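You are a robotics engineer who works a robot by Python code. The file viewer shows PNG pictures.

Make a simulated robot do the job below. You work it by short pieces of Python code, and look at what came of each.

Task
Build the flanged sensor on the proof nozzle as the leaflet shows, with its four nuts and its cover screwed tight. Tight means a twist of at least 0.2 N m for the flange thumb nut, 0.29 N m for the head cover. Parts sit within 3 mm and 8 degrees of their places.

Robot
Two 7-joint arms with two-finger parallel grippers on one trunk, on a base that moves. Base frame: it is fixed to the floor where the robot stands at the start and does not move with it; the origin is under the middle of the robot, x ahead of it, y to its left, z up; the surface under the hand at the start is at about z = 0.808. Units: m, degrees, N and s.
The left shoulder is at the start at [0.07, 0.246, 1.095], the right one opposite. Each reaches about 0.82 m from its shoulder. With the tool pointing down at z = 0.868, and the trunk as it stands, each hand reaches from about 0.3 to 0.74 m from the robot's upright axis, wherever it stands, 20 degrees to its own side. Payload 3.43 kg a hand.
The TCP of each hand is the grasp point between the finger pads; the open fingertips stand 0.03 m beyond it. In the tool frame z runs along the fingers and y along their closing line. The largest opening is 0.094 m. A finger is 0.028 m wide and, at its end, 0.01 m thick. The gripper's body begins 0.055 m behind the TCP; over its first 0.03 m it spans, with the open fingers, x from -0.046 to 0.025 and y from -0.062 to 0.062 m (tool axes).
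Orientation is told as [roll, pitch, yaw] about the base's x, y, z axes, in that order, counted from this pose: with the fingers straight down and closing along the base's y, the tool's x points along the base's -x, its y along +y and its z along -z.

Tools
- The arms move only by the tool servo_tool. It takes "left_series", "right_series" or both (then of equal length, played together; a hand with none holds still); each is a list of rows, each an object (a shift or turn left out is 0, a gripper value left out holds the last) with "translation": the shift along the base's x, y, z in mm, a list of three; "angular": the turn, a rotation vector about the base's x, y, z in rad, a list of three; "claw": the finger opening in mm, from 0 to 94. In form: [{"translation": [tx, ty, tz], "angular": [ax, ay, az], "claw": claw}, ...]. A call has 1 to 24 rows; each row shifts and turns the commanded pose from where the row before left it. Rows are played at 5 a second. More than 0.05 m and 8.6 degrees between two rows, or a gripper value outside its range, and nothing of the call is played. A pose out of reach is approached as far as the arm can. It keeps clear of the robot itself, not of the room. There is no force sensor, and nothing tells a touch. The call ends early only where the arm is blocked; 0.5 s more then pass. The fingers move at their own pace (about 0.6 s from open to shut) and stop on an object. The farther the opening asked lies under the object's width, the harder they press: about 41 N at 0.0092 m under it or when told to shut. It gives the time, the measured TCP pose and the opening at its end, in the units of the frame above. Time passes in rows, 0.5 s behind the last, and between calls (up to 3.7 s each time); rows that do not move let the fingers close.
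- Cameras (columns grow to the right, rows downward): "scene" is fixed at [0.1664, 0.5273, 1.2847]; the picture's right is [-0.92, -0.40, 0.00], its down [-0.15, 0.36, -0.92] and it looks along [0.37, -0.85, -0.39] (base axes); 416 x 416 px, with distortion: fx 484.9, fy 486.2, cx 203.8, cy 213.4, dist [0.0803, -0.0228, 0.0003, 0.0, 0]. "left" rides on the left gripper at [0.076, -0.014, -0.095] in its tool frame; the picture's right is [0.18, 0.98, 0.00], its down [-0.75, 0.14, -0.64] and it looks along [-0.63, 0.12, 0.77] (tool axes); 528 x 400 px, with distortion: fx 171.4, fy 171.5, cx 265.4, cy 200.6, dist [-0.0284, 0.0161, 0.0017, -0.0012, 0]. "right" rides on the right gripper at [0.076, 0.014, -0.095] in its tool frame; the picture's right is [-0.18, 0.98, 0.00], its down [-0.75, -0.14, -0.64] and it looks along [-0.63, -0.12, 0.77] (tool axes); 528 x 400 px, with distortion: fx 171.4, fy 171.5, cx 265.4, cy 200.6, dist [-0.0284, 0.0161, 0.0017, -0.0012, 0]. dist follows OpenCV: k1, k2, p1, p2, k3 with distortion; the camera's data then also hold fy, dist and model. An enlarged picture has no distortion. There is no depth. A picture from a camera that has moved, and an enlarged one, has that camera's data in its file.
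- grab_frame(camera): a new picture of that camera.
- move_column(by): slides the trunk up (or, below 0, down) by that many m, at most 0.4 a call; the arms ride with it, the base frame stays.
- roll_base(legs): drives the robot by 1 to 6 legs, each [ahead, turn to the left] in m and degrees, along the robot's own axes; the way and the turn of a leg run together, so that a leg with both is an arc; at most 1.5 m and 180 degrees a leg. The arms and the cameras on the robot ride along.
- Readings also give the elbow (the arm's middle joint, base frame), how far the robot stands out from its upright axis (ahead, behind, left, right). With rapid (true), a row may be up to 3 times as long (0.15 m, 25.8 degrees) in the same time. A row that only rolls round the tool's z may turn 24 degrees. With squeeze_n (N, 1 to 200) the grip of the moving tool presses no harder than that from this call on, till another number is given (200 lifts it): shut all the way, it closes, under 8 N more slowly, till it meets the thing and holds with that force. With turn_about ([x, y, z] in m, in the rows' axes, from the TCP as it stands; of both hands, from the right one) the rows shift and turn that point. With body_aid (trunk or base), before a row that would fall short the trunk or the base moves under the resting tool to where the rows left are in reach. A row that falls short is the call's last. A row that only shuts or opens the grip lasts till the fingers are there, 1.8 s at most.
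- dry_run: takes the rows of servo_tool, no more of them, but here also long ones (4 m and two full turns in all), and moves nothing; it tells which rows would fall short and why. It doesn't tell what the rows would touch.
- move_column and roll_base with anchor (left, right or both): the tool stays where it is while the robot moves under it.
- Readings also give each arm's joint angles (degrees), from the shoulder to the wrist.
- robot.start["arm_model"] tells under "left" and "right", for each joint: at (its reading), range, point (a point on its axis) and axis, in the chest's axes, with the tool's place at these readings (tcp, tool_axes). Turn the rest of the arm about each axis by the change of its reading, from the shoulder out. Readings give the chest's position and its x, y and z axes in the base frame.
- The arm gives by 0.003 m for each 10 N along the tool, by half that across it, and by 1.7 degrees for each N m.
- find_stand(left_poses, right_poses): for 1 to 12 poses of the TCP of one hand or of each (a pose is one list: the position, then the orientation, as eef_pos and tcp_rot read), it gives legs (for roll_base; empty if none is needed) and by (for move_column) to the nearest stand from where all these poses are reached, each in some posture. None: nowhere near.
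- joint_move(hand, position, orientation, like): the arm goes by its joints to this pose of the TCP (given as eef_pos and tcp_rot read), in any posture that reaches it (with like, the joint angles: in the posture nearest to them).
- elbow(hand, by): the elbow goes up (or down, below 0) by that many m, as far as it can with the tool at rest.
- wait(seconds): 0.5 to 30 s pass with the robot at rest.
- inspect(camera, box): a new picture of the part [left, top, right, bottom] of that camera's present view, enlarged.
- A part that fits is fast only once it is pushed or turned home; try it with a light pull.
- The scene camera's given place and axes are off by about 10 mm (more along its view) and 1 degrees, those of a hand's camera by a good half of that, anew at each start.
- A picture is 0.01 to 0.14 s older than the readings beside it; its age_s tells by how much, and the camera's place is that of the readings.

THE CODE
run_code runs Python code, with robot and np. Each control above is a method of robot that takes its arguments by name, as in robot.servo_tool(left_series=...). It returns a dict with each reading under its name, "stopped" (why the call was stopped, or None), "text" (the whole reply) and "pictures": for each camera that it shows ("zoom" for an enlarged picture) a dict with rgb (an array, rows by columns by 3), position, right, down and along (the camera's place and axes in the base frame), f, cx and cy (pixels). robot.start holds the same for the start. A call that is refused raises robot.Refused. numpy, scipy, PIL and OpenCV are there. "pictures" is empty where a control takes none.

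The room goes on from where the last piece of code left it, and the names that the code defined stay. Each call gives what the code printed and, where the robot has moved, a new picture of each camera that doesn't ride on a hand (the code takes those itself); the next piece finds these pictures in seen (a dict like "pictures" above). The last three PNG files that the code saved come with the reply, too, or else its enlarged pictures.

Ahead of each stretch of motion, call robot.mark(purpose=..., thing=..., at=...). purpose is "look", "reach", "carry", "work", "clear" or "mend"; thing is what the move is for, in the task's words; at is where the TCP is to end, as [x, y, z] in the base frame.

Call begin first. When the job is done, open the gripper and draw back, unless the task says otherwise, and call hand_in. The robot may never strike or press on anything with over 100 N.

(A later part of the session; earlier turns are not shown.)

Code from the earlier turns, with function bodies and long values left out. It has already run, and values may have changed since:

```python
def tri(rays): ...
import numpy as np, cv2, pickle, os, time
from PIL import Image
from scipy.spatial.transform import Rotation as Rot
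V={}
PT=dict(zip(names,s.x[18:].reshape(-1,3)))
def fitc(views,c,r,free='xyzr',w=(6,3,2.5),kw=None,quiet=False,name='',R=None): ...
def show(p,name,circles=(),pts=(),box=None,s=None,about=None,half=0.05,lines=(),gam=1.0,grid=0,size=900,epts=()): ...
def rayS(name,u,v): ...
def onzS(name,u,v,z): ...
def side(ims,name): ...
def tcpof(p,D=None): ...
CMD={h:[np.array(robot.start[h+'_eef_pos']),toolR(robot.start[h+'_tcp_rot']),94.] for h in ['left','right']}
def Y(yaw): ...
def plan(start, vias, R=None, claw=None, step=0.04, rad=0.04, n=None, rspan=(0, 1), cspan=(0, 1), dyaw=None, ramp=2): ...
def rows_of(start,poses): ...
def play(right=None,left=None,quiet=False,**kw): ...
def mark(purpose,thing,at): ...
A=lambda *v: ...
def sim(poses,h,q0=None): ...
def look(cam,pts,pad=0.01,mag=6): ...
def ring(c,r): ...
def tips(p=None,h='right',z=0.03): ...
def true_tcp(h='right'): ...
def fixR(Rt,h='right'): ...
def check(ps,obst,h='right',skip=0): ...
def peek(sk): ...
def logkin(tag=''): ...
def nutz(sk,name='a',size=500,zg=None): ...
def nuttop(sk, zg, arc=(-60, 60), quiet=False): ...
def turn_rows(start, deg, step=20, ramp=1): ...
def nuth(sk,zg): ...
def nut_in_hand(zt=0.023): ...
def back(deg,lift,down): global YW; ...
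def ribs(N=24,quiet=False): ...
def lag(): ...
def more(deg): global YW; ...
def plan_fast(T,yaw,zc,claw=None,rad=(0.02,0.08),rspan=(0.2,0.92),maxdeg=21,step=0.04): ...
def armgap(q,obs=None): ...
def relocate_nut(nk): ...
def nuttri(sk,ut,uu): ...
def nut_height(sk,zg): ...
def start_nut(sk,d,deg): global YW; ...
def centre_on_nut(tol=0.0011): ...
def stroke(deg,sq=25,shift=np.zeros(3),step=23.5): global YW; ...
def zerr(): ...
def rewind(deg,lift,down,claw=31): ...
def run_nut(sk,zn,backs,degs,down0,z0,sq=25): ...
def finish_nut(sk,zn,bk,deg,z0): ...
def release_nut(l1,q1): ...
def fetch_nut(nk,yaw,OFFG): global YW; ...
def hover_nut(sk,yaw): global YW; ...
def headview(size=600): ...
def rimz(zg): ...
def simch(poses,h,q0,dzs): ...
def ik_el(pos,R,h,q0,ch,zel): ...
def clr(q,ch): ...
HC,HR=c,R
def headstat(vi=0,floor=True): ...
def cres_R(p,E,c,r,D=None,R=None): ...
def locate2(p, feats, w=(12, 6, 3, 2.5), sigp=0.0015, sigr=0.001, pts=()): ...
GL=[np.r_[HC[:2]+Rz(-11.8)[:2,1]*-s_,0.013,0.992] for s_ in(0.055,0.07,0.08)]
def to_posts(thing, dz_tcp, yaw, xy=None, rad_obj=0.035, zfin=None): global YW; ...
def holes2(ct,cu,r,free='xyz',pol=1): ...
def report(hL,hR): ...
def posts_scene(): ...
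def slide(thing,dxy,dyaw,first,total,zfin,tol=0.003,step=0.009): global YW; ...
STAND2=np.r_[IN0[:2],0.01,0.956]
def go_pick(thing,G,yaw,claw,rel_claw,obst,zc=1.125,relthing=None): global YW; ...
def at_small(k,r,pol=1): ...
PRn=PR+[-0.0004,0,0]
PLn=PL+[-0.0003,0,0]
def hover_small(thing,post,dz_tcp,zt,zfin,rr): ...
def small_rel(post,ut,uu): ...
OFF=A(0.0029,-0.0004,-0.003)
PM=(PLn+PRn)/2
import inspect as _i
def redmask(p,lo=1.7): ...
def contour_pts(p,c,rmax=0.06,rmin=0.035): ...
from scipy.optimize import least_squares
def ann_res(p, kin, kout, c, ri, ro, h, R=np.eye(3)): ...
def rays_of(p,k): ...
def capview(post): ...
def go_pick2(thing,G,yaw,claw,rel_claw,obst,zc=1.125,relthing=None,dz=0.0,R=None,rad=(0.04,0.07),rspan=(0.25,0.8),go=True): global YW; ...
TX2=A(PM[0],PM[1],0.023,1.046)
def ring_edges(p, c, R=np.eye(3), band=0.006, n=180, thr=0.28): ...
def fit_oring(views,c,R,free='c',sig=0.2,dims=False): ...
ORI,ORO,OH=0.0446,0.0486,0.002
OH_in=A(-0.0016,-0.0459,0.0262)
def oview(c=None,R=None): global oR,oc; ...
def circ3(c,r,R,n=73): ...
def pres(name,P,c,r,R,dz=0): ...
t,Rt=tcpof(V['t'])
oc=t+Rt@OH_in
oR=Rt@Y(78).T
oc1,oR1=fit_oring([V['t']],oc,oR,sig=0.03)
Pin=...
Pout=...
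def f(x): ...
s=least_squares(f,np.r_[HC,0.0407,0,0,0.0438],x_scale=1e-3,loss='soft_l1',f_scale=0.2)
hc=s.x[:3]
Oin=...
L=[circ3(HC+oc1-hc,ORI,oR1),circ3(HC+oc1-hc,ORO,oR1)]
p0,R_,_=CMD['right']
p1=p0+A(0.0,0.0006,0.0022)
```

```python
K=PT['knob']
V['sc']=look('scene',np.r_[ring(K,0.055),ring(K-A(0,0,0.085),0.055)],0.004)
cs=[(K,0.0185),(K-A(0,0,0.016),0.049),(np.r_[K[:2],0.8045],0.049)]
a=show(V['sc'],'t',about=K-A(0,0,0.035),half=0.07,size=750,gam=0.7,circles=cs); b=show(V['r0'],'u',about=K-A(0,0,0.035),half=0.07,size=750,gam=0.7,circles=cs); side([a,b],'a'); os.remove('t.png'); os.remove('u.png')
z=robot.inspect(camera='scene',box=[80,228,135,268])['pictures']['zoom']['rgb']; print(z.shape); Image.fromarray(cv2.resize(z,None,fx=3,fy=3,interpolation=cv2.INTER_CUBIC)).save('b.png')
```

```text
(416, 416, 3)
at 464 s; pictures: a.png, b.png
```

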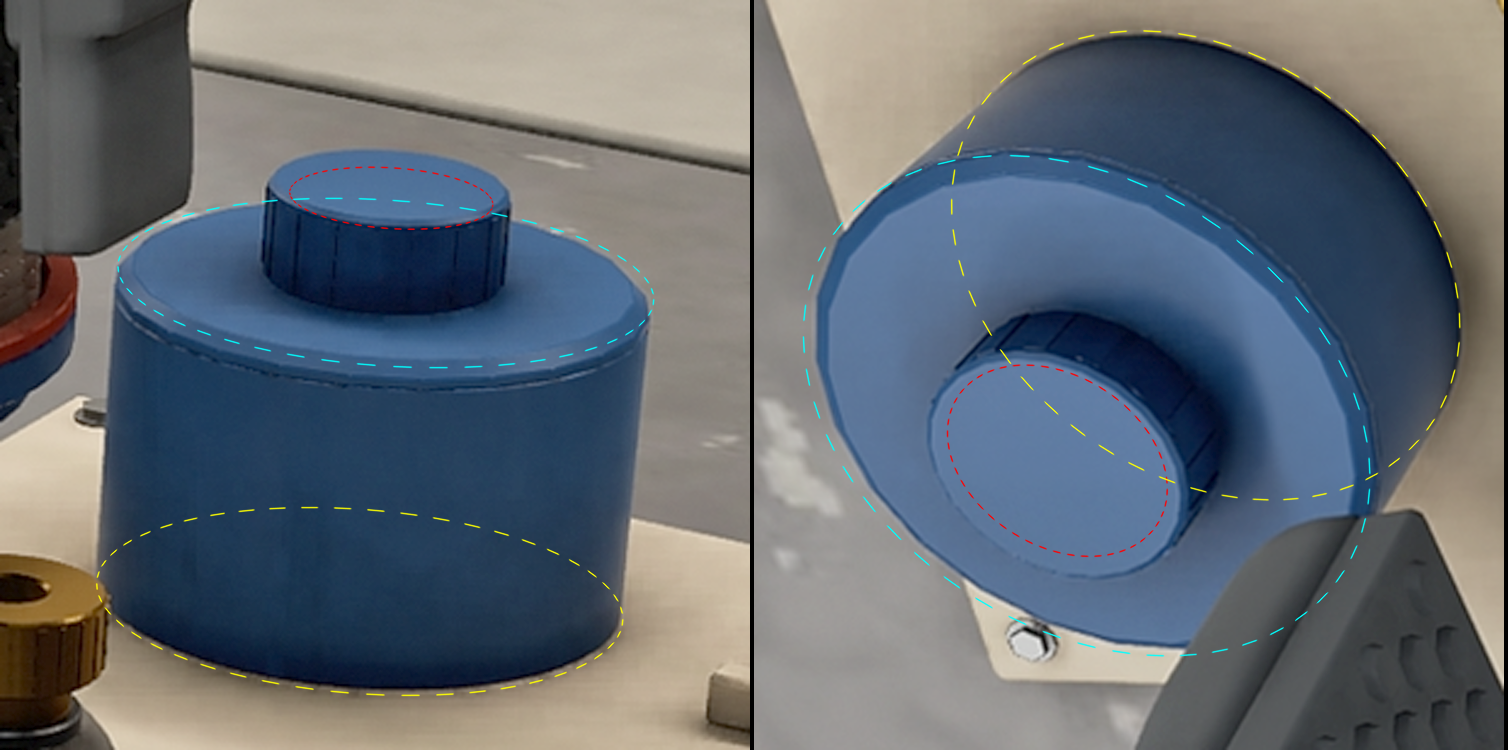

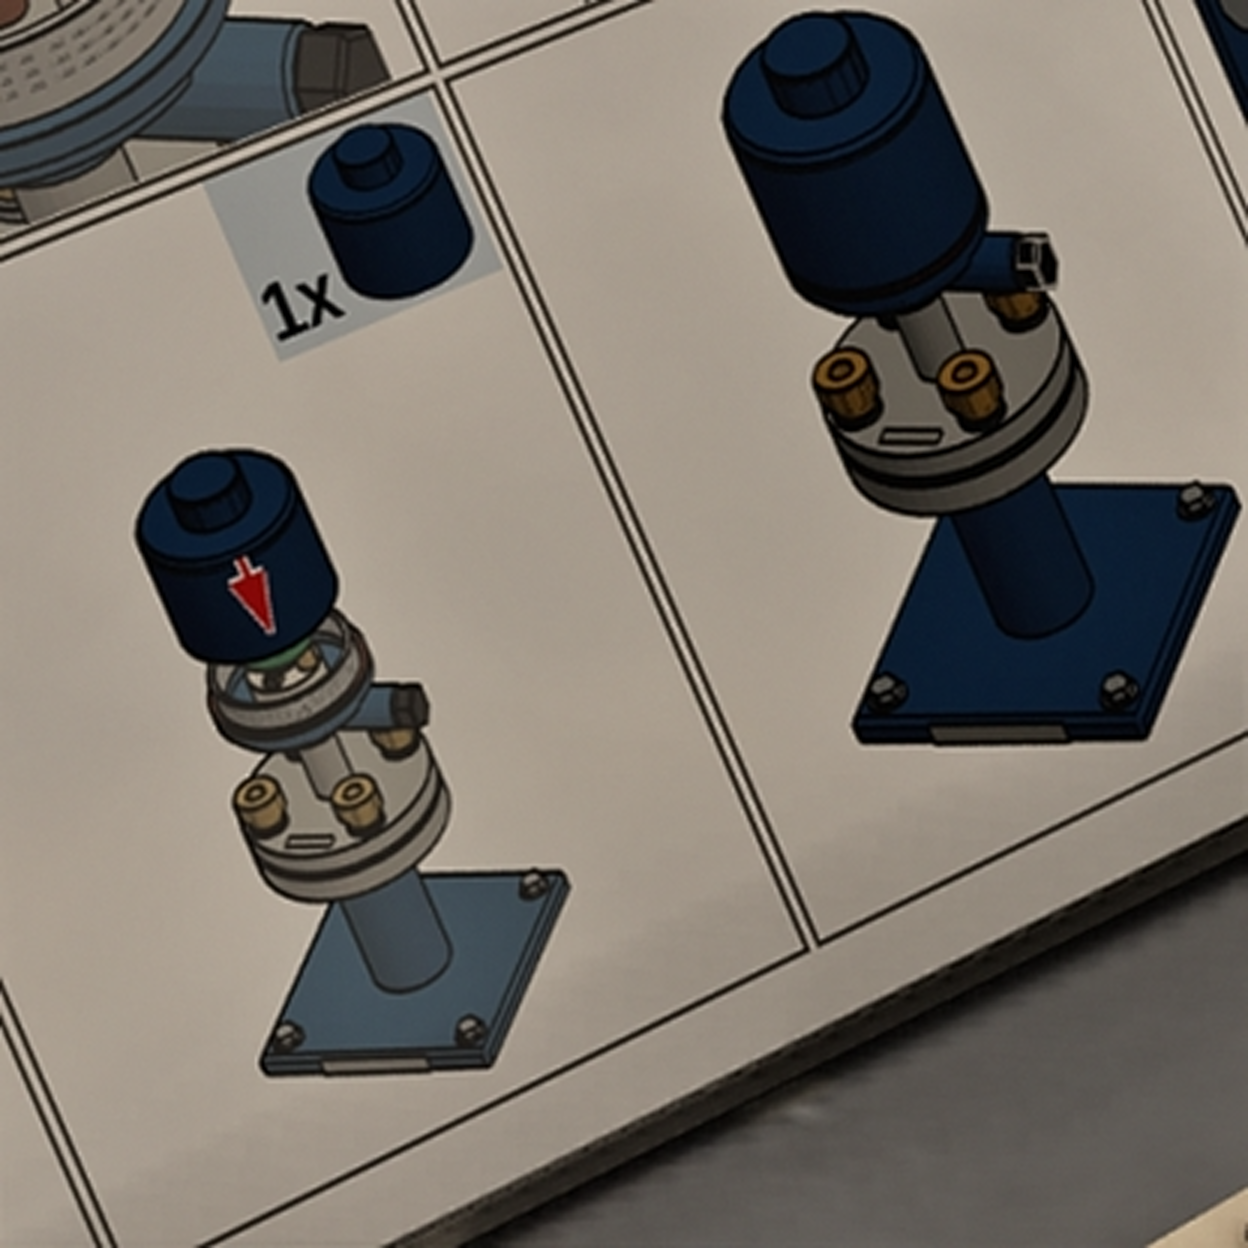

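```python
a=show(V['sc'],'t',about=K-A(0,0,0.035),half=0.07,size=750,gam=0.7); b=show(V['r0'],'u',about=K-A(0,0,0.035),half=0.07,size=750,gam=0.7); os.remove('t.png'); os.remove('u.png')
kt,e=tri([rayS('t',388,186),rayS('u',1057-754,464)]); print(kt,e)
kt=fitc([V['sc'],V['r0']],kt,0.0215,kw=None,name='knob top') 
print(kt)
def cov_circles(c,R=np.eye(3)): return [circ3(c-R[:,2]*dz,r,R) for dz,r in COVC]
COVC=[(0,0.0213),(0.0175,0.0225),(0.0175,0.0465),(0.0795,0.0487)]
KT=A(0.4272,-0.7315,0.8852)
a=show(V['sc'],'t',about=K-A(0,0,0.035),half=0.07,size=750,gam=0.7,lines=cov_circles(KT)); b=show(V['r0'],'u',about=K-A(0,0,0.035),half=0.07,size=750,gam=0.7,lines=cov_circles(KT)); side([a,b],'a'); os.remove('t.png'); os.remove('u.png')
```

```text
[ 0.4265 -0.7301  0.8861] [np.float64(0.6), np.float64(0.6)]
knob top [ 427.46 -731.39  884.89   20.9 ] [(28, 47, 0.55), (85, 86, 0.1)]
(array([ 0.4275, -0.7314,  0.8849,  0.0209]), [array([[162.389 , 107.2669],
       [162.5362, 114.9041],
       [163.8361, 116.1843],
       [165.4167, 117.4606],
       [167.3535, 118.6705],
       [169.6122, 119.8494],
       [172.1664, 121.0353],
       [175.0632, 122.0789],
       [178.1838, 123.2308],
       [181.6326, 124.1039],
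       [189.1102, 125.9427],
       [193.1397, 126.6657],
       [197.3146, 127.239 ],
       [201.5836, 127.7651],
       [205.9045, 128.3737],
       [210.2859, 128.5083],
       [214.647 , 128.6855],
       [218.9636, 128.8562],
       [223.1965, 128.6353],
       [227.3196, 128.5822],
       [231.3001, 128.4327],
       [235.0787, 127.9697],
       [238.6657, 127.5661],
       [241.9961, 126.9587],
       [245.071 , 126.2986],
       [247.8915, 125.6263],
       [250.4314, 124.8681],
       [252.5362, 123.7479],
       [254.5105, 122.8387],
       [254.8427, 118.7942]]), array([[344.3983, 720.9383],
       [347.1652, 720.4633],
       [349.8651, 719.89  ],
       [352.3733, 718.8848],
       [354.7979, 717.8337],
       [357.15  , 716.7211],
       [359.3235, 715.365 ],
       [361.2799, 713.7702],
       [363.0289, 712.0006],
       [364.8311, 710.3083],
       [366.4216, 708.4201],
       [367.5453, 706.2209],
       [368.6649, 704.0357],
       [369.7728, 701.809 ],
       [370.4993, 699.4017],
       [370.8369, 696.8754],
       [371.1788, 694.3221],
       [371.3414, 691.6977],
       [371.3006, 689.008 ],
       [370.8864, 686.2874],
       [370.3503, 683.5291],
       [369.8332, 680.6848],
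       [368.9673, 677.8509],
       [367.6935, 675.0968],
       [366.3415, 672.3144],
       [364.9761, 669.4541],
       [363.3221, 666.6713],
       [361.2637, 664.0913],
       [359.1803, 661.4749],
       [357.0402, 658.8325],
       [354.6903, 656.3082],
       [352.0598, 654.0177],
       [349.3409, 651.7932],
       [346.6086, 649.5431],
       [343.7244, 647.4579],
       [340.616 , 645.7047],
       [337.477 , 644.0254],
       [334.3976, 642.2363],
       [331.192 , 640.7159],
       [327.8274, 639.6586],
       [314.5612, 636.4745],
       [298.8391, 636.701 ],
       [295.9176, 637.1825],
       [293.0848, 637.8299],
       [290.527 , 639.0692],
       [288.0616, 640.3028],
       [285.6309, 641.5   ],
       [283.3554, 642.9001],
       [281.4596, 644.7225],
       [279.6592, 646.5713],
       [277.9342, 648.4678],
       [276.3824, 650.5071],
       [275.1875, 652.7718],
       [274.3489, 655.1947],
       [273.4277, 657.5961],
       [272.655 , 660.0947],
       [272.5179, 662.7443],
       [272.4737, 665.4153],
       [272.4251, 668.1333],
       [272.5527, 670.913 ],
       [273.2415, 673.6696],
       [273.9625, 676.4616],
       [274.7392, 679.3056],
       [275.7609, 682.1395],
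       [277.2919, 684.8071],
       [278.7561, 687.5526],
       [280.1785, 690.4002],
       [281.6831, 693.2954],
       [284.1249, 695.5537],
       [286.213 , 698.1155],
       [288.4111, 700.6369],
       [290.8054, 703.0152],
       [293.4295, 705.1709],
       [298.7883, 709.4009],
       [301.5901, 711.3752],
       [310.7461, 715.8862],
       [313.8054, 717.2775],
       [316.9842, 718.2754],
       [320.1411, 719.198 ],
       [326.3933, 720.8069],
       [329.5391, 721.1065],
       [332.6316, 721.268 ],
       [335.6568, 721.7869],
       [338.6544, 721.7698],
       [341.5688, 721.4001]])])
at 464 s; pictures: a.png
```

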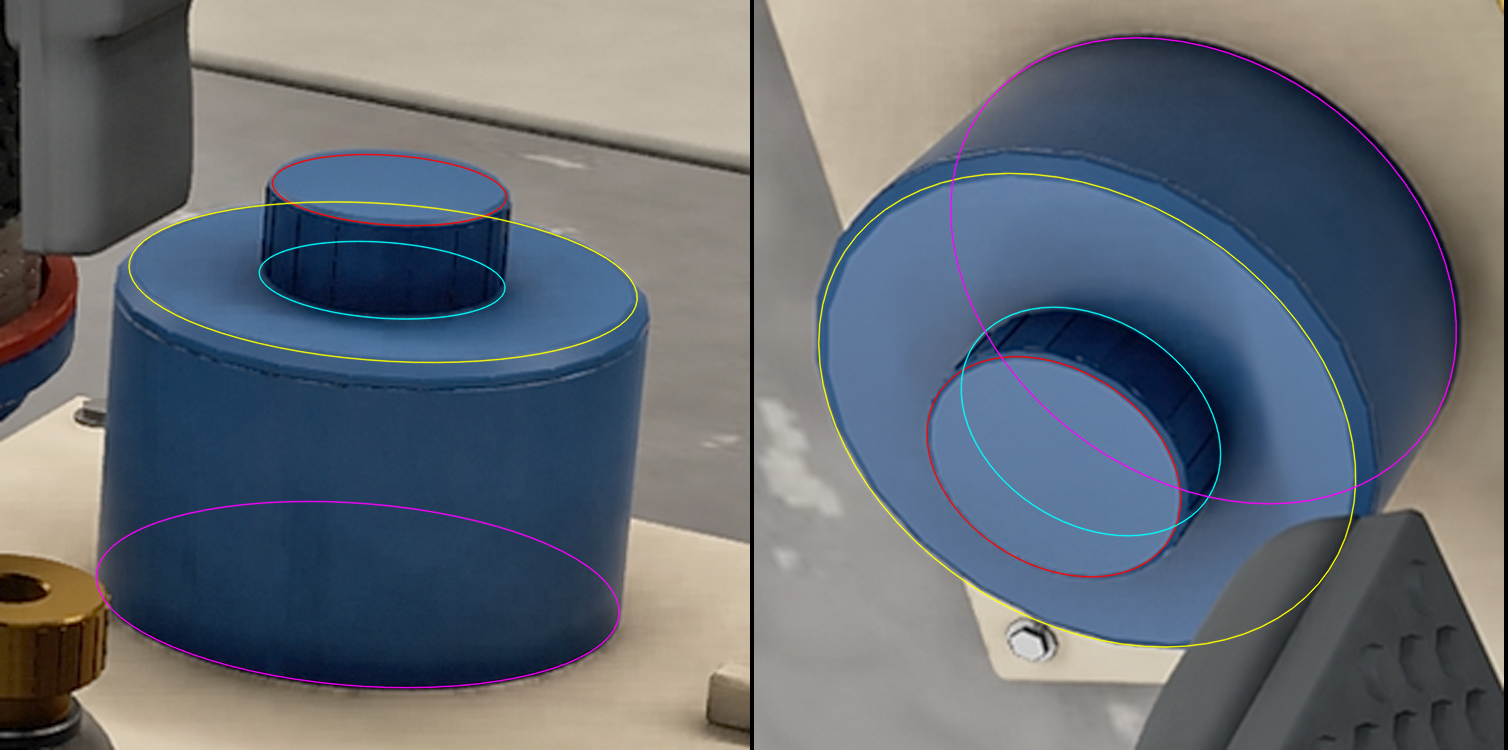

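```python
KT=A(0.4271,-0.7313,0.8852); COVC=[(0,0.0212),(0.0168,0.0225),(0.0172,0.0465),(0.080,0.049)]
G=np.r_[KT[:2],0.904]
st=CMD['right']
ps1=plan(st,[st[0]+A(-0.003,0,0.082),np.r_[(G-OFF)[:2],1.07],G-OFF],R=Y(160),claw=62,step=0.042,rad=[0.03,0.10],rspan=(0.22,0.85),cspan=(0.4,0.401),ramp=3)
print(len(ps1),check(ps1,[np.r_[PM[:2],0.023,1.033],np.r_[PLn[:2],0.0065,1.046],np.r_[PRn[:2],0.0065,1.046],*GL,STAND2,np.r_[KT[:2],0.0225,0.8852],np.r_[KT[:2],0.049,0.8685]]))
print([np.round(p*1000).tolist()+[c] for p,R_,c in ps1])
print(robot.dry_run(right_series=rows_of(st,ps1))['text'])
T=A(HC[0],HC[1],1.0047+0.006+0.0988)-OFF
ps2=plan(ps1[-1],[np.r_[ps1[-1][0][:2],1.17],np.r_[T[:2],1.17],T],R=Y(238),step=0.04,rad=[0.09,0.02],rspan=(0.15,0.8),ramp=3)
print(len(ps2))
ps3=turn_rows((T-A(0,0,0.017),Y(238),0),320,step=23.5)
Q=sim(ps1+ps2+[(T-A(0,0,0.017),Y(238),0)]+ps3,'right'); print(type(Q)); 
try:
    print(np.round(np.array(Q)[[0,5,10,len(ps1)-1,len(ps1)+8,len(ps1)+14,len(ps1)+len(ps2)-1,len(ps1)+len(ps2),-1]]))
except Exception as e: print(Q)
sel=[ps1[3],ps1[-6],ps1[-1],ps2[7],ps2[-5],ps2[-1],(T-A(0,0,0.017),Y(238),0),(T-A(0,0,0.017),Y(130),0),(T-A(0,0,0.017),Y(20),0),(T-A(0,0,0.017),Y(-82),0)]
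print(robot.dry_run(right_series=rows_of(st,sel))['text'])
```

```text
19 [6, 18, 18, 38, 47, 57, 45, 9, 5]
[[388.0, -325.0, 1049.0, 11.0], [387.0, -325.0, 1067.0, 11.0], [386.0, -325.0, 1095.0, 11.0], [387.0, -348.0, 1120.0, 11.0], [391.0, -386.0, 1115.0, 11.0], [395.0, -424.0, 1110.0, 11.0], [398.0, -463.0, 1105.0, 11.0], [402.0, -501.0, 1100.0, 62.0], [406.0, -539.0, 1095.0, 62.0], [409.0, -578.0, 1090.0, 62.0], [413.0, -616.0, 1085.0, 62.0], [417.0, -654.0, 1079.0, 62.0], [420.0, -689.0, 1063.0, 62.0], [423.0, -715.0, 1035.0, 62.0], [424.0, -728.0, 999.0, 62.0], [424.0, -731.0, 960.0, 62.0], [424.0, -731.0, 932.0, 62.0], [424.0, -731.0, 914.0, 62.0], [424.0, -731.0, 907.0, 62.0]]
every row is in reach
21
<class 'list'>
[(array([ 104.8342,   89.1291,   75.1732,  132.8571,  -51.4515, -111.0185,    1.7334]), np.float64(0.00017738559684884895)), (array([ 106.6152,   89.2357,   76.8566,  132.9658,  -47.1761, -114.6811,    3.8062]), np.float64(0.0004014641824880388)), (array([ 109.4667,   89.0009,   79.473 ,  132.6835,  -40.0893, -120.5658,    7.4754]), np.float64(0.0007005737571353303)), (array([ 111.7132,   91.1176,   82.0143,  130.1432,  -33.4863, -127.7992,    7.8757]), np.float64(0.0006561715464459763)), (array([ 111.5548,   94.9388,   81.4391,  126.5283,  -34.9344, -129.477 ,    1.4355]), np.float64(0.0004081409172766381)), (array([ 112.2544,   97.7835,   80.1015,  122.3665,  -37.2002, -130.3855,  -12.7225]), np.float64(0.00086162648757601)), (array([ 113.4546,   99.7136,   78.4155,  117.4856,  -39.8235, -130.6026,  -27.8673]), np.float64(0.0009226169490803912)), (array([ 114.9506,  100.7678,   76.5476,  111.8727,  -42.6761, -130.1306,  -43.289 ]), np.float64(0.0009367046234886686)), (array([ 116.5522,  100.9686,   74.6053,  105.5074,  -45.6508, -128.9372,  -59.0282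]), np.float64(0.0009494397483800454)), (array([ 118.0314,  100.3024,   72.6747,   98.325 ,  -48.5986, -126.9715,  -75.1452]), np.float64(0.0009678060055885394)), (array([ 119.1205,   98.7043,   70.8114,   90.1937,  -51.2917, -124.1883,  -91.7134]), np.float64(0.001006257242853703)), (array([ 119.4182,   96.0926,   68.8891,   80.9581,  -53.5352, -120.244 , -108.9746]), np.float64(0.0011087252380138825)), (array([ 117.9877,   92.6151,   66.2746,   71.035 ,  -55.1552, -113.698 , -127.3455]), np.float64(0.0013265988847978678)), (array([ 114.0386,   88.8018,   62.9849,   62.0536,  -54.8809, -104.7487, -145.5857]), np.float64(0.001546003616670309)), (array([ 108.0903,   85.4524,   59.8613,   55.8845,  -52.4597,  -95.3151, -161.8605]), np.float64(0.0015855874749437326)), (array([ 101.5535,   82.4687,   57.1615,   52.291 ,  -49.2035,  -86.7778, -167.6162]), np.float64(0.0010594532754750355)), (array([  96.1112,   79.8695,   55.7248,   49.4767,  -45.8935,  -81.0533, -171.5523]), np.float64(0.0009199291238431959)), (array([  78.1046,   79.1935,   75.5157,   47.2155,  -49.2014,  -80.8996, -172.    ]), np.float64(0.021107968893007062)), (array([  69.3951,   78.6096,   85.9095,   46.1466,  -51.396 ,  -81.3099, -172.    ]), np.float64(0.011004223077758068)), (array([  70.3221,   79.4068,   86.2155,   47.1872,  -51.914 ,  -82.4123, -171.0889]), np.float64(0.00015846851336629464)), (array([  72.4661,   81.148 ,   87.1153,   49.4228,  -53.0132,  -85.2579, -168.9355]), np.float64(0.0003281865923973633)), (array([  75.6457,   83.3814,   88.8539,   52.2092,  -54.2802,  -90.1801, -165.6876]), np.float64(0.0004135934375816637)), (array([  79.7336,   85.4746,   91.6119,   54.7432,  -55.1778,  -97.5539, -161.4451]), np.float64(0.00048339610978794434)), (array([  83.6561,   86.5118,   94.6573,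   55.9764,  -55.2891, -105.5345, -162.0984]), np.float64(0.0004027320690076842)), (array([  87.6426,   86.5115,   97.788 ,   55.9944,  -54.7746, -114.0827, -164.5715]), np.float64(0.0005217091173324157)), (array([  91.7149,   86.0355,  100.7952,   56.2071,  -53.437 , -123.1638, -165.9509]), np.float64(0.0005935798940222633)), (array([  94.9939,   86.7616,  103.1475,   60.5372,  -49.8392, -132.0581, -164.0203]), np.float64(0.0006283848663854245)), (array([  96.3051,   89.1041,  104.2477,   69.3368,  -44.3883, -138.0039, -160.2332]), np.float64(0.0006829786229122854)), (array([  96.2393,   91.7063,  104.3274,   78.9676,  -40.2254, -139.6599, -158.3466]), np.float64(0.00045791457620421425)), (array([  96.0196,   93.574 ,  104.1092,   87.5803,  -37.5124, -139.5044, -158.0241]), np.float64(0.0003538168458161461)), (array([  95.9586,   94.4753,  104.0447,   95.0401,  -35.277 , -139.2271, -158.0363]), np.float64(0.00026850428169874634)), (array([  96.0015,   94.4811,  104.0807,  101.5503,  -33.3765, -138.8481, -158.2186]), np.float64(0.00020659941797789426)), (array([  96.111 ,   93.6078,  104.1828,  107.2124,  -31.7467, -138.366 , -158.4767]), np.float64(0.00015735069605853183)), (array([  96.2585,   91.8455,  104.325 ,  112.069 ,  -30.3677, -137.7718, -158.7597]), np.float64(0.00011670310009923715)), (array([  96.4283,   89.1774,  104.4754,  116.1252,  -29.2461, -137.059 , -157.8804]), np.float64(0.00012031713091403708)), (array([  96.8994,   85.6025,  104.3015,  119.3624,  -28.4158, -136.1906, -151.4611]), np.float64(0.00046914773596079496)), (array([  96.7071,   81.7058,  103.7415,  122.0787,  -29.4841, -133.7353, -146.552 ]), np.float64(0.00027877338665924483)), (array([  93.4211,   82.5221,  102.5503,  123.916 ,  -36.1819, -127.4255, -150.3656]), np.float64(0.0009046280222322498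)), (array([  91.3611,   83.2196,  101.6039,  124.7342,  -40.3717, -123.5602, -152.978 ]), np.float64(0.0005509067053554547)), (array([  90.5285,   83.4613,  101.1848,  125.0154,  -42.0572, -122.0052, -153.9842]), np.float64(0.0002150249518701157)), (array([  88.632 ,   83.9238,  100.1033,  125.548 ,  -45.9485, -118.412 , -156.2091]), np.float64(0.00047455865844618335)), (array([  89.0247,   83.9305,   99.6972,  125.5486,  -45.9551, -118.3554, -146.7104]), np.float64(0.0005517291909275046)), (array([  89.9726,   83.9441,   98.7171,  125.549 ,  -45.9706, -118.2203, -123.6405]), np.float64(0.0013330056302476225)), (array([  90.9152,   83.9549,   97.7424,  125.5479,  -45.9859, -118.087 , -100.5699]), np.float64(0.0013261526178357458)), (array([  91.8532,   83.9635,   96.7726,  125.5453,  -46.0011, -117.9551,  -77.4996]), np.float64(0.0013193597369865525)), (array([  92.7872,   83.9708,   95.807 ,  125.5417,  -46.0161, -117.8244,  -54.4298]), np.float64(0.0013126622668880883)), (array([  93.7174,   83.9771,   94.8453,  125.5377,  -46.0307, -117.6949,  -31.3606]), np.float64(0.0013060879077176433)), (array([  94.6443,   83.9832,   93.8871,  125.5339,  -46.045 , -117.5666,   -8.2918]), np.float64(0.0012996525653334783)), (array([  95.5683,   83.9891,   92.932 ,  125.5308,  -46.0586, -117.4393,   14.7769]), np.float64(0.0012933716228209595)), (array([  96.4896,   83.9949,   91.9799,  125.529 ,  -46.0717, -117.313 ,   37.8459]), np.float64(0.00128724826779228)), (array([  97.4086,   84.0003,   91.0304,  125.5287,  -46.0842, -117.1875,   60.9157]), np.float64(0.001281277936156251)), (array([  98.3258,   84.0049,   90.0829,  125.5299,  -46.0962, -117.0626,   83.9867]), np.float64(0.0012754419784713985)), (array([  99.2415,   84.008 ,   89.1371,  125.5325,  -46.1078, -116.9381,  107.0592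]), np.float64(0.001269715293531189)), (array([ 100.1563,   84.0092,   88.1924,  125.536 ,  -46.119 , -116.8137,  130.133 ]), np.float64(0.0012640667785258843)), (array([ 101.0707,   84.0079,   87.248 ,  125.5398,  -46.1302, -116.689 ,  153.2081]), np.float64(0.0012584653888554312)), (array([ 101.4472,   84.0064,   86.8591,  125.5413,  -46.1347, -116.6378,  162.7103]), np.float64(0.0005172876209355248))]
every row is in reach
at 464 s; pictures: scene
```

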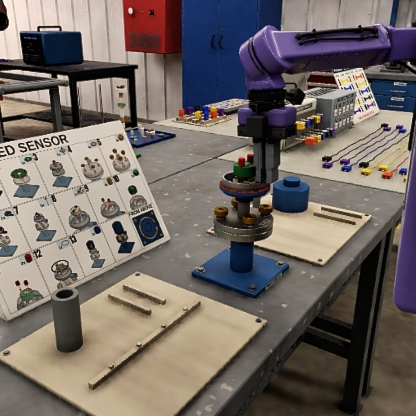

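```python
ps1=plan(st,[st[0]+A(-0.003,0,0.082),np.r_[(G-OFF)[:2],1.07],G-OFF+A(0,0,0.001)],R=Y(125),claw=62,step=0.042,rad=[0.03,0.10],rspan=(0.22,0.85),cspan=(0.4,0.401),ramp=3)
print(len(ps1),check(ps1,[np.r_[PM[:2],0.023,1.033],np.r_[PLn[:2],0.0065,1.046],np.r_[PRn[:2],0.0065,1.046],*GL,STAND2,np.r_[KT[:2],0.0225,0.8852],np.r_[KT[:2],0.049,0.8685]]))
Q=sim(ps1,'right'); print(np.round(Q[-1][0]),max(q[1] for q in Q))
txt=robot.dry_run(right_series=rows_of(st,ps1))['text']; assert 'every row' in txt,txt
mark('reach','cover',G); r=play(ps1); YW=125
V['t']=look('right',np.r_[ring(KT,0.05),ring(KT-A(0,0,0.08),0.05)],0.004); V['u']=look('scene',np.r_[ring(KT+A(0,0,0.02),0.055),ring(KT-A(0,0,0.085),0.055)],0.004)
t,Rt=true_tcp(); print(t-G)
a=show(V['t'],'t',about=KT-A(0,0,0.017),half=0.06,size=800,gam=0.7,lines=cov_circles(KT)+tips()); b=show(V['u'],'u',about=KT-A(0,0,0.025),half=0.06,size=700,gam=0.7,lines=cov_circles(KT)+tips()); side([a,b],'a'); os.remove('t.png'); os.remove('u.png')
```

```text
18 [6, 18, 18, 38, 47, 57, 45, 8, 6]
[  89.   77.   57.   46.  -43.  -77. -140.] 0.001449039722524086
right t 468.7 pos [ 423.5 -731.7  904.7] rpy [0.4, -0.2, 124.8] open 61.7 | meas-cmd [-0.7 -0.8 -3.3] [-0.06  0.44 -0.2 ] | q [82.4, 75.4, 64.9, 42.5, -43.3, -78.5, -140.2] chest [0.0308, -0.0018, 1.2488] 
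[-0.0036 -0.0014  0.0007]
at 469 s; pictures: scene, a.png
```

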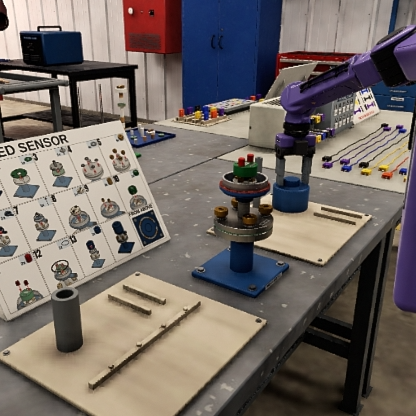

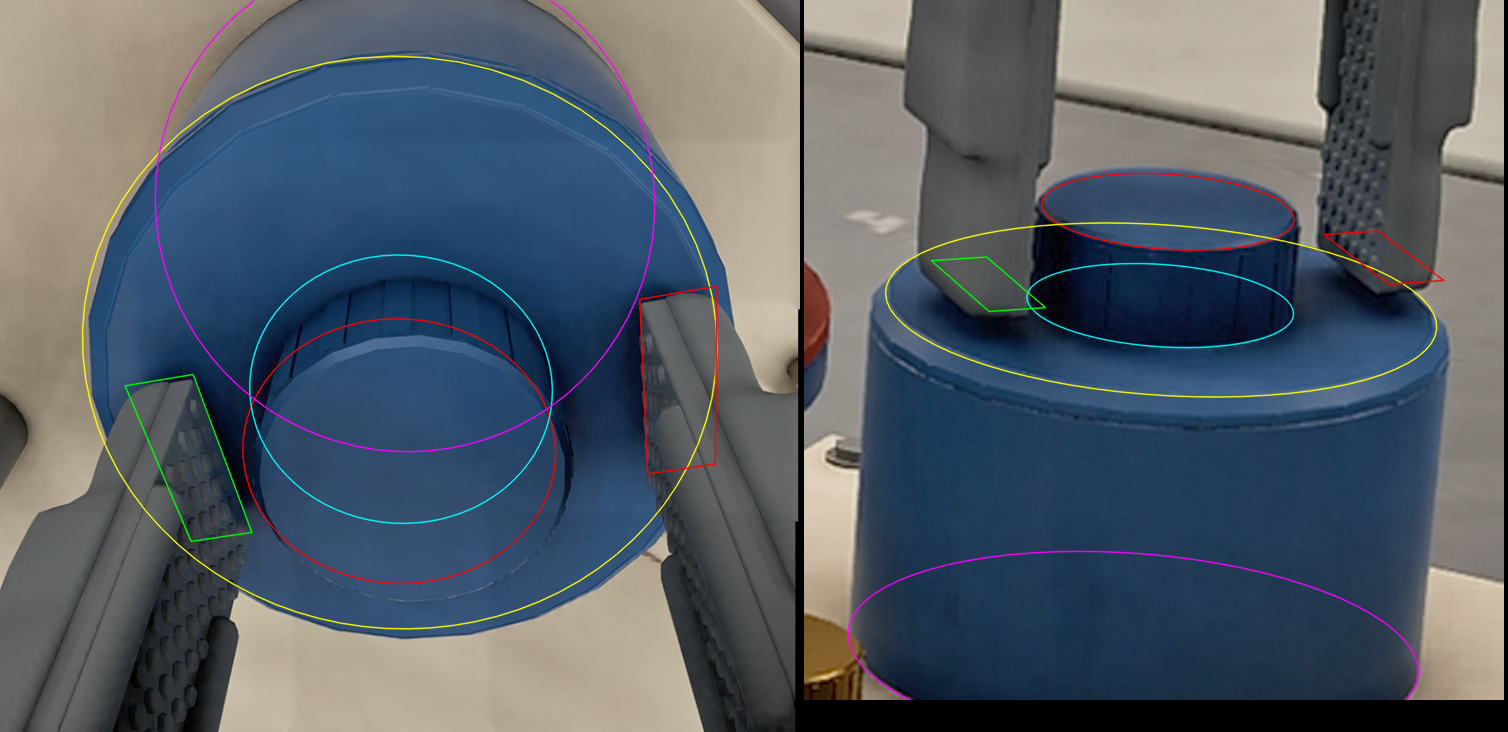

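```python
show(V['t'],'t',about=KT-A(0,0,0.02),half=0.06,size=1300,gam=0.7)
```

```text
at 469 s; pictures: t.png
```

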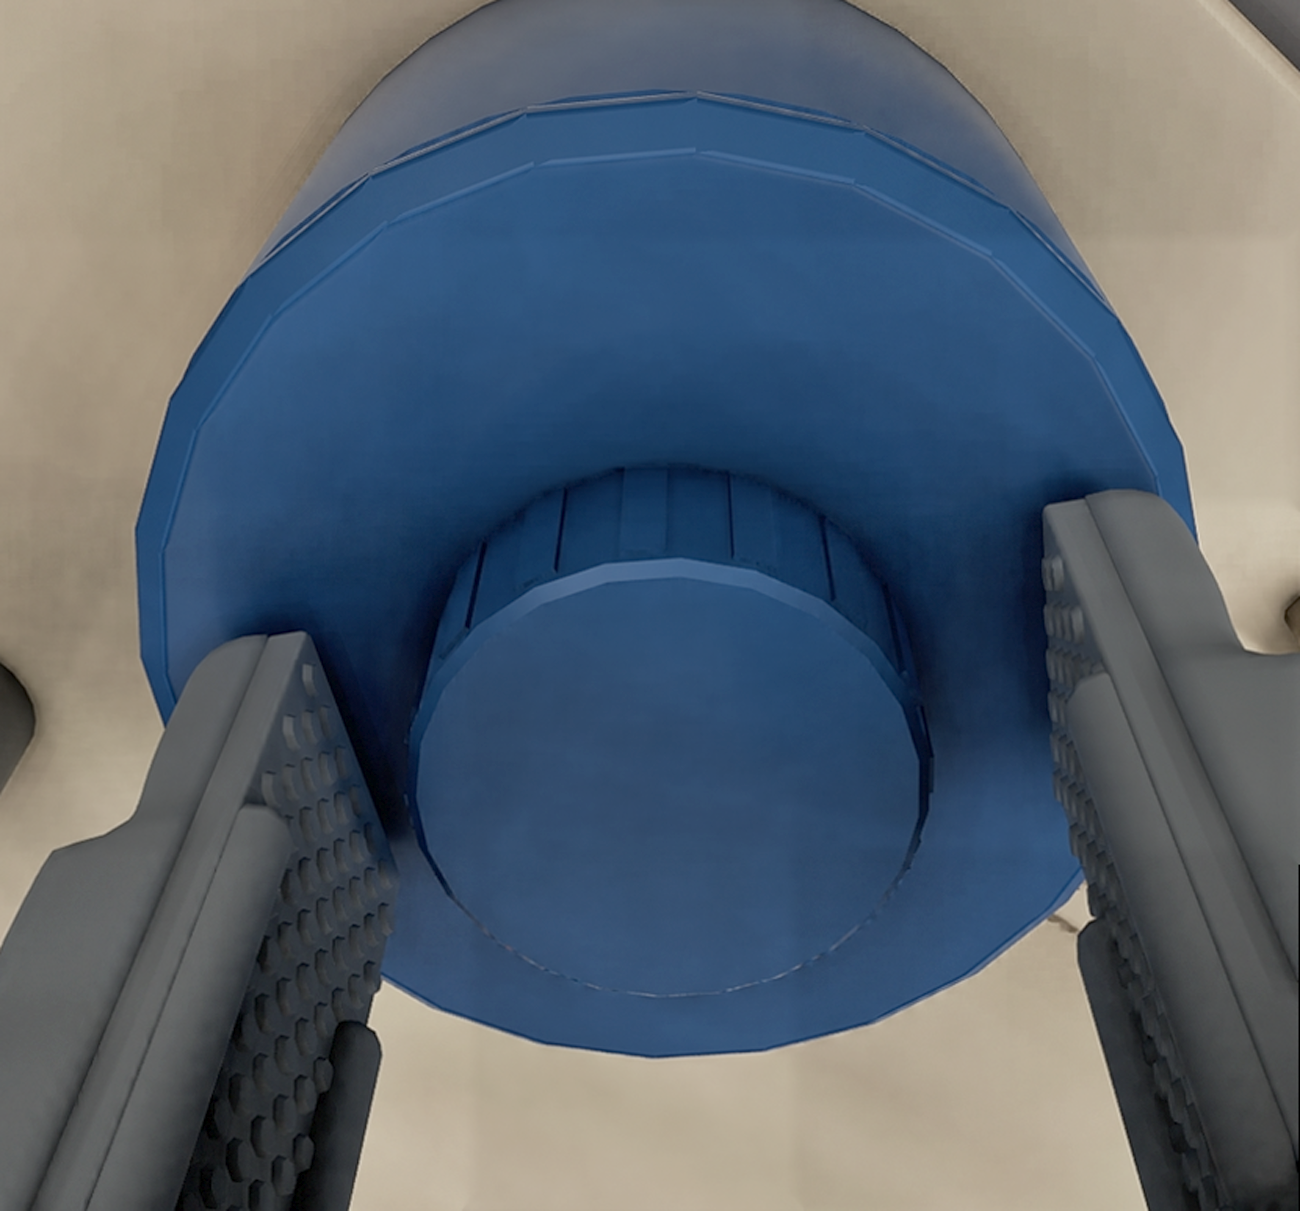

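```python
Vin={0:(697,150),1:(855,181),2:(990,254),3:(1093,357),4:(1157,476),-1:(535,164),-2:(386,224),-3:(271,318),-4:(196,432),-5:(164,554),-10:(443,1009),-11:(546,1041),12:(656,1054),11:(769,1048),10:(874,1022),9:(971,973),8:(1050,908)}
Vout={0:(697,93),1:(863,130),2:(1010,208),3:(1118,318),4:(1183,447),-1:(526,108),-2:(370,175),-3:(249,277),-4:(170,399),-5:(135,528),-6:(139,655)}
def cover_pnp(name,Vin,Vout,c0,R0,free=True):
    o=rayS(name,0,0)[0]
    ks=list(Vin.items())+list(Vout.items()); D=np.array([rayS(name,*uv)[1] for k,uv in ks]); kk=np.array([k for k,uv in ks]); inner=np.arange(len(ks))<len(Vin)
    p0=onzS(name,*Vin[0],c0[2]); a0=np.arctan2(*(p0-c0)[1::-1])
    def f(x):
        R=Rot.from_rotvec(np.r_[x[3:5],0]).as_matrix()@R0; a=x[5]-kk*np.pi/12; r=np.where(inner,x[6],0.049); z=np.where(inner,0,-x[7])
        X=x[:3]+np.c_[r*np.cos(a),r*np.sin(a),z]@R.T
        return np.r_[np.cross(X-o,D).ravel()*1000,(x[6:]-CD)*(10 if free else 1e5)]
    s=least_squares(f,np.r_[c0,0,0,a0,CD],x_scale=1e-3); R=Rot.from_rotvec(np.r_[s.x[3:5],0]).as_matrix()@R0
    print('rms',round(np.std(s.fun),3),'dims',np.round(s.x[6:]*1000,2),'normal',np.round(np.degrees(R[:2,2]),2))
    return s.x[:3],R,s.x[6:]
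CD=A(0.046,0.003)
ct,Rc,CD=cover_pnp('t',Vin,Vout,KT-A(0,0,0.017),np.eye(3))
t,Rt=tcpof(V['t']); print(ct,'in hand',np.round(Rt.T@(ct-t)*1000,2),np.degrees(Rt.T@Rc[:,2]), 'world',np.round((ct-t)*1000,2))
Pk=[(672,577),(610,582),(735,587),(545,604),(795,612),(485,645),(850,655),(440,700),(895,710),(415,790),(920,790),(490,937),(550,973),(660,995),(760,985),(830,952)]
f=lambda x:pres('t',Pk,ct+Rc[:,2]*x[0],x[1],Rc); s=least_squares(f,[0.017,0.021],x_scale=1e-3); print(s.x,np.round(s.fun,2))
```

```text
rms 0.134 dims [45.98  2.94] normal [0.24 0.45]
[ 0.4241 -0.7296  0.8682] in hand [-2.07 -2.55 36.46] [ -0.5035  -0.0662 -57.2935] world [  0.61   3.15 -36.47]
[0.0185 0.0209] [ 0.3   0.31  0.12  0.17 -0.16 -0.01 -0.55 -0.02 -0.42  0.14 -0.07  0.19  0.1  -0.3   0.09  0.11]
at 469 s; pictures: none, as the robot has not moved
```

```python
rv=np.cross(-Rt[:,2],Rc[:,2]); print(np.degrees(rv), np.degrees(-Rt[:2,2]))
p0,R_,_=CMD['right']; R2=Rot.from_rotvec(rv*0.8).as_matrix()@R_
dd=(ct+Rc[:,2]*0.0358)-t; print(dd)
p1=p0+dd
mark('reach','cover',G)
r=play([(p1,R2,54),(p1,R2,54),(p1,R2,0)],squeeze_n=200)
V['t']=look('right',np.r_[ring(KT,0.055),ring(KT-A(0,0,0.08),0.05)],0.004)
show(V['t'],'t',about=KT-A(0,0,0.02),half=0.06,size=1300,gam=0.7)
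```

```text
[-0.4514 -0.2327  0.0037] [0.4741 0.0001]
[ 0.0008  0.0034 -0.0007]
right t 471.0 pos [ 425.5 -728.7  904. ] rpy [0.3, 0.1, 125.1] open 42.9 | meas-cmd [ 0.5 -1.2 -3.3] [0.11 0.37 0.1 ] | q [83.3, 76.3, 64.5, 44.8, -44.7, -77.7, -139.1] chest [0.0308, -0.0019, 1.2488]
at 471 s; pictures: scene, t.png
```

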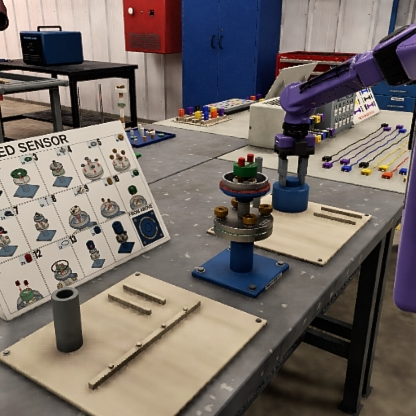

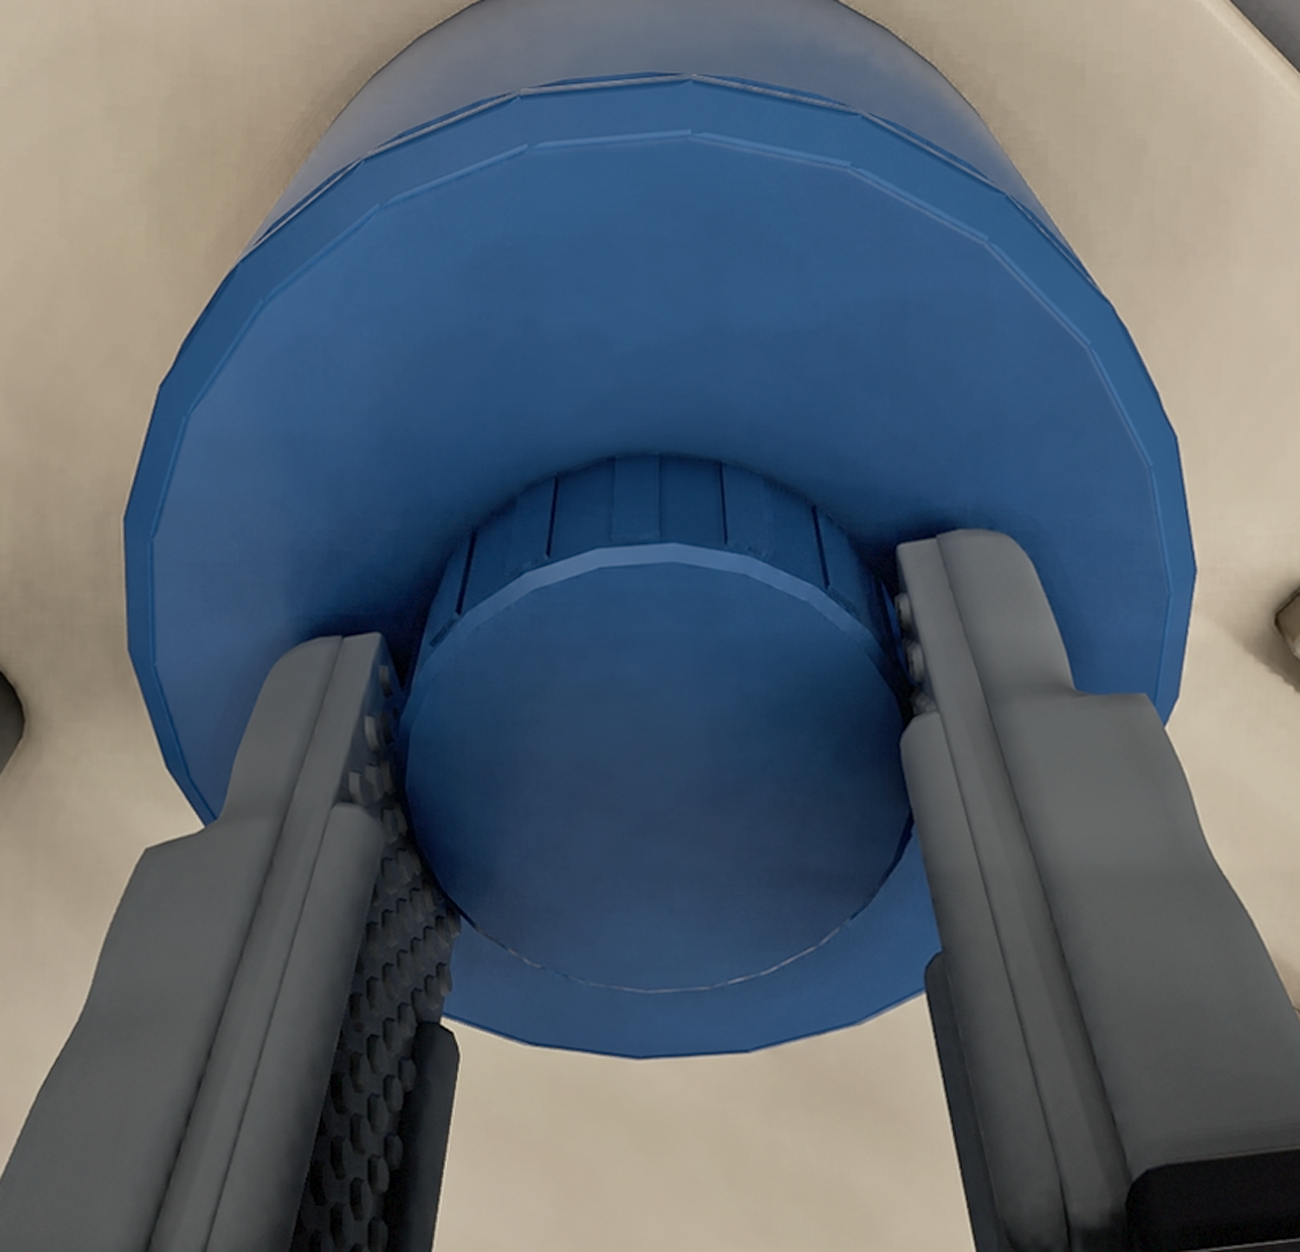

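```python
Vin={0:(691,132),1:(850,164),2:(986,239),3:(1089,345),4:(1151,466),-1:(527,146),-2:(379,206),-3:(263,303),-4:(188,418),-5:(153,538),-10:(428,1010),-11:(528,1043),12:(638,1057),11:(750,1050),10:(858,1022)}
Vin.pop(-10)
Vout={0:(692,75),1:(860,114),2:(1006,194),3:(1114,307),4:(1177,437),5:(1196,570),6:(1180,694),-1:(520,90),-2:(361,159),-3:(238,264),-4:(160,387),-5:(124,519),-6:(128,649),-7:(167,768)}
ct,Rc,_=cover_pnp('t',Vin,Vout,KT-A(0,0,0.017),np.eye(3),free=False)
t,Rt=tcpof(V['t']); CIN=Rt.T@(ct-t); CAX=Rt.T@Rc[:,2]; print('in hand',np.round(CIN*1000,2),np.degrees(CAX), 'bottom',np.round((CIN-CAX*0.063)*1000,2))
st=CMD['right']
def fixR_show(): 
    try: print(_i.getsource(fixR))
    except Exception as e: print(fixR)
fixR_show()
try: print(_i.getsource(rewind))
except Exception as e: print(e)
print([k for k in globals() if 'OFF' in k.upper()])
```

```text
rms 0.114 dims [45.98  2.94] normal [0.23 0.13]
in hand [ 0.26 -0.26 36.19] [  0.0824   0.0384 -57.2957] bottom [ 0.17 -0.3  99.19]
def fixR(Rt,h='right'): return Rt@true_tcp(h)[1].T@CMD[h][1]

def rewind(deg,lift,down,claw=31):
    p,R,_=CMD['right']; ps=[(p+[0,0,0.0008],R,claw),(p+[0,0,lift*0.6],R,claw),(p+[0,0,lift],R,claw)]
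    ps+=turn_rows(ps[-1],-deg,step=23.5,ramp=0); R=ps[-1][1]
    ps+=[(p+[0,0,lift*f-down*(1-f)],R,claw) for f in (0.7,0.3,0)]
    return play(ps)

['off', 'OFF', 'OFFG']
at 471 s; pictures: none, as the robot has not moved
```

```python
T=A(HC[0],HC[1],1.0047+0.0065+0.0992)-OFF
ps2=plan(st,[np.r_[st[0][:2],1.172],np.r_[T[:2],1.172],T],R=Y(238),step=0.04,rad=[0.13,0.03],rspan=(0.22,0.93),ramp=3)
prev=st; best=[9,9,9]; an=np.linspace(0,6.283,90)
for p,R_,c_ in ps2:
    for s in np.linspace(0.2,1,5):
        q=prev[0]+(p-prev[0])*s+OFF; X=q+np.c_[0.047*np.cos(an),0.047*np.sin(an),-0.0995+0*an]
        for i,o in enumerate([TX2,np.r_[HC[:2],0.05,1.005],STAND2]):
            best[i]=min(best[i],np.maximum(np.linalg.norm(X[:,:2]-o[:2],axis=1)-o[2]-0.002,X[:,2]-o[3]).min())
    prev=(p,R_,c_)
Q=sim(ps2,'right'); print(len(ps2),np.round(best,4),[round(q[0][6]) for q in Q],np.round(Q[-1][0]))
print(robot.dry_run(right_series=rows_of(st,ps2))['text'])
```

```text
23 [0.0131 0.0059 0.0382] [-137, -135, -132, -128, -124, -120, -124, -125, -125, -124, -123, -124, -126, -128, -131, -134, -137, -140, -144, -150, -153, -155, -156] [ 107.   83.   84.  125.  -43. -119. -156.]
every row is in reach
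at 471 s; pictures: scene
```

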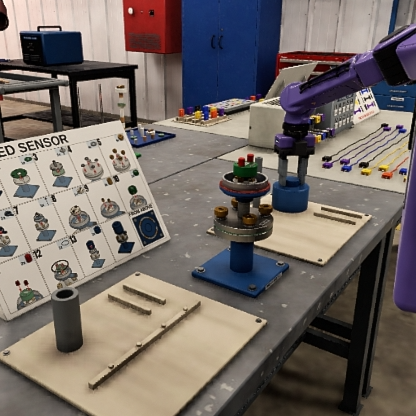

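```python
V['href']=look('scene',np.r_[ring(HC+A(0,0,0.045),0.055),ring(HC-A(0,0,0.1),0.065)],0.004)
mark('carry','cover',A(HC[0],HC[1],1.10)); r=play(ps2); YW=238
def cview(z=None):
    V['t']=look('right',np.r_[ring(HC-A(0,0,0.03),0.06),ring(true_tcp()[0]-A(0,0,0.036),0.052)],0.004); V['u']=look('scene',np.r_[ring(HC+A(0,0,0.10),0.055),ring(HC-A(0,0,0.04),0.055)],0.004)
cview(); t,Rt=true_tcp(); print(t+Rt@A(0.0002,-0.0003,0.0992)-HC,np.degrees(-Rt[:2,2]),zerr())
show(V['t'],'t',about=HC+A(0,0,0.03),half=0.075,size=1200,gam=0.7)
show(V['u'],'u',about=HC+A(0,0,0.015),half=0.062,size=1240,gam=0.6)
```

```text
right t 477.1 pos [ 434.2 -332.7 1108.8] rpy [0.5, 0.1, -122.4] open 42.9 | meas-cmd [ 2.1  0.7 -4.6] [-0.18 -0.48 -0.4 ] | q [116.0, 82.8, 74.3, 124.5, -43.8, -117.1, -156.8] chest [0.0322, -0.0004, 1.2458] 
[-0.001   0.0008  0.0057] [-0.4544  0.1658] -0.004599999999999715
at 477 s; pictures: scene, t.png, u.png
```

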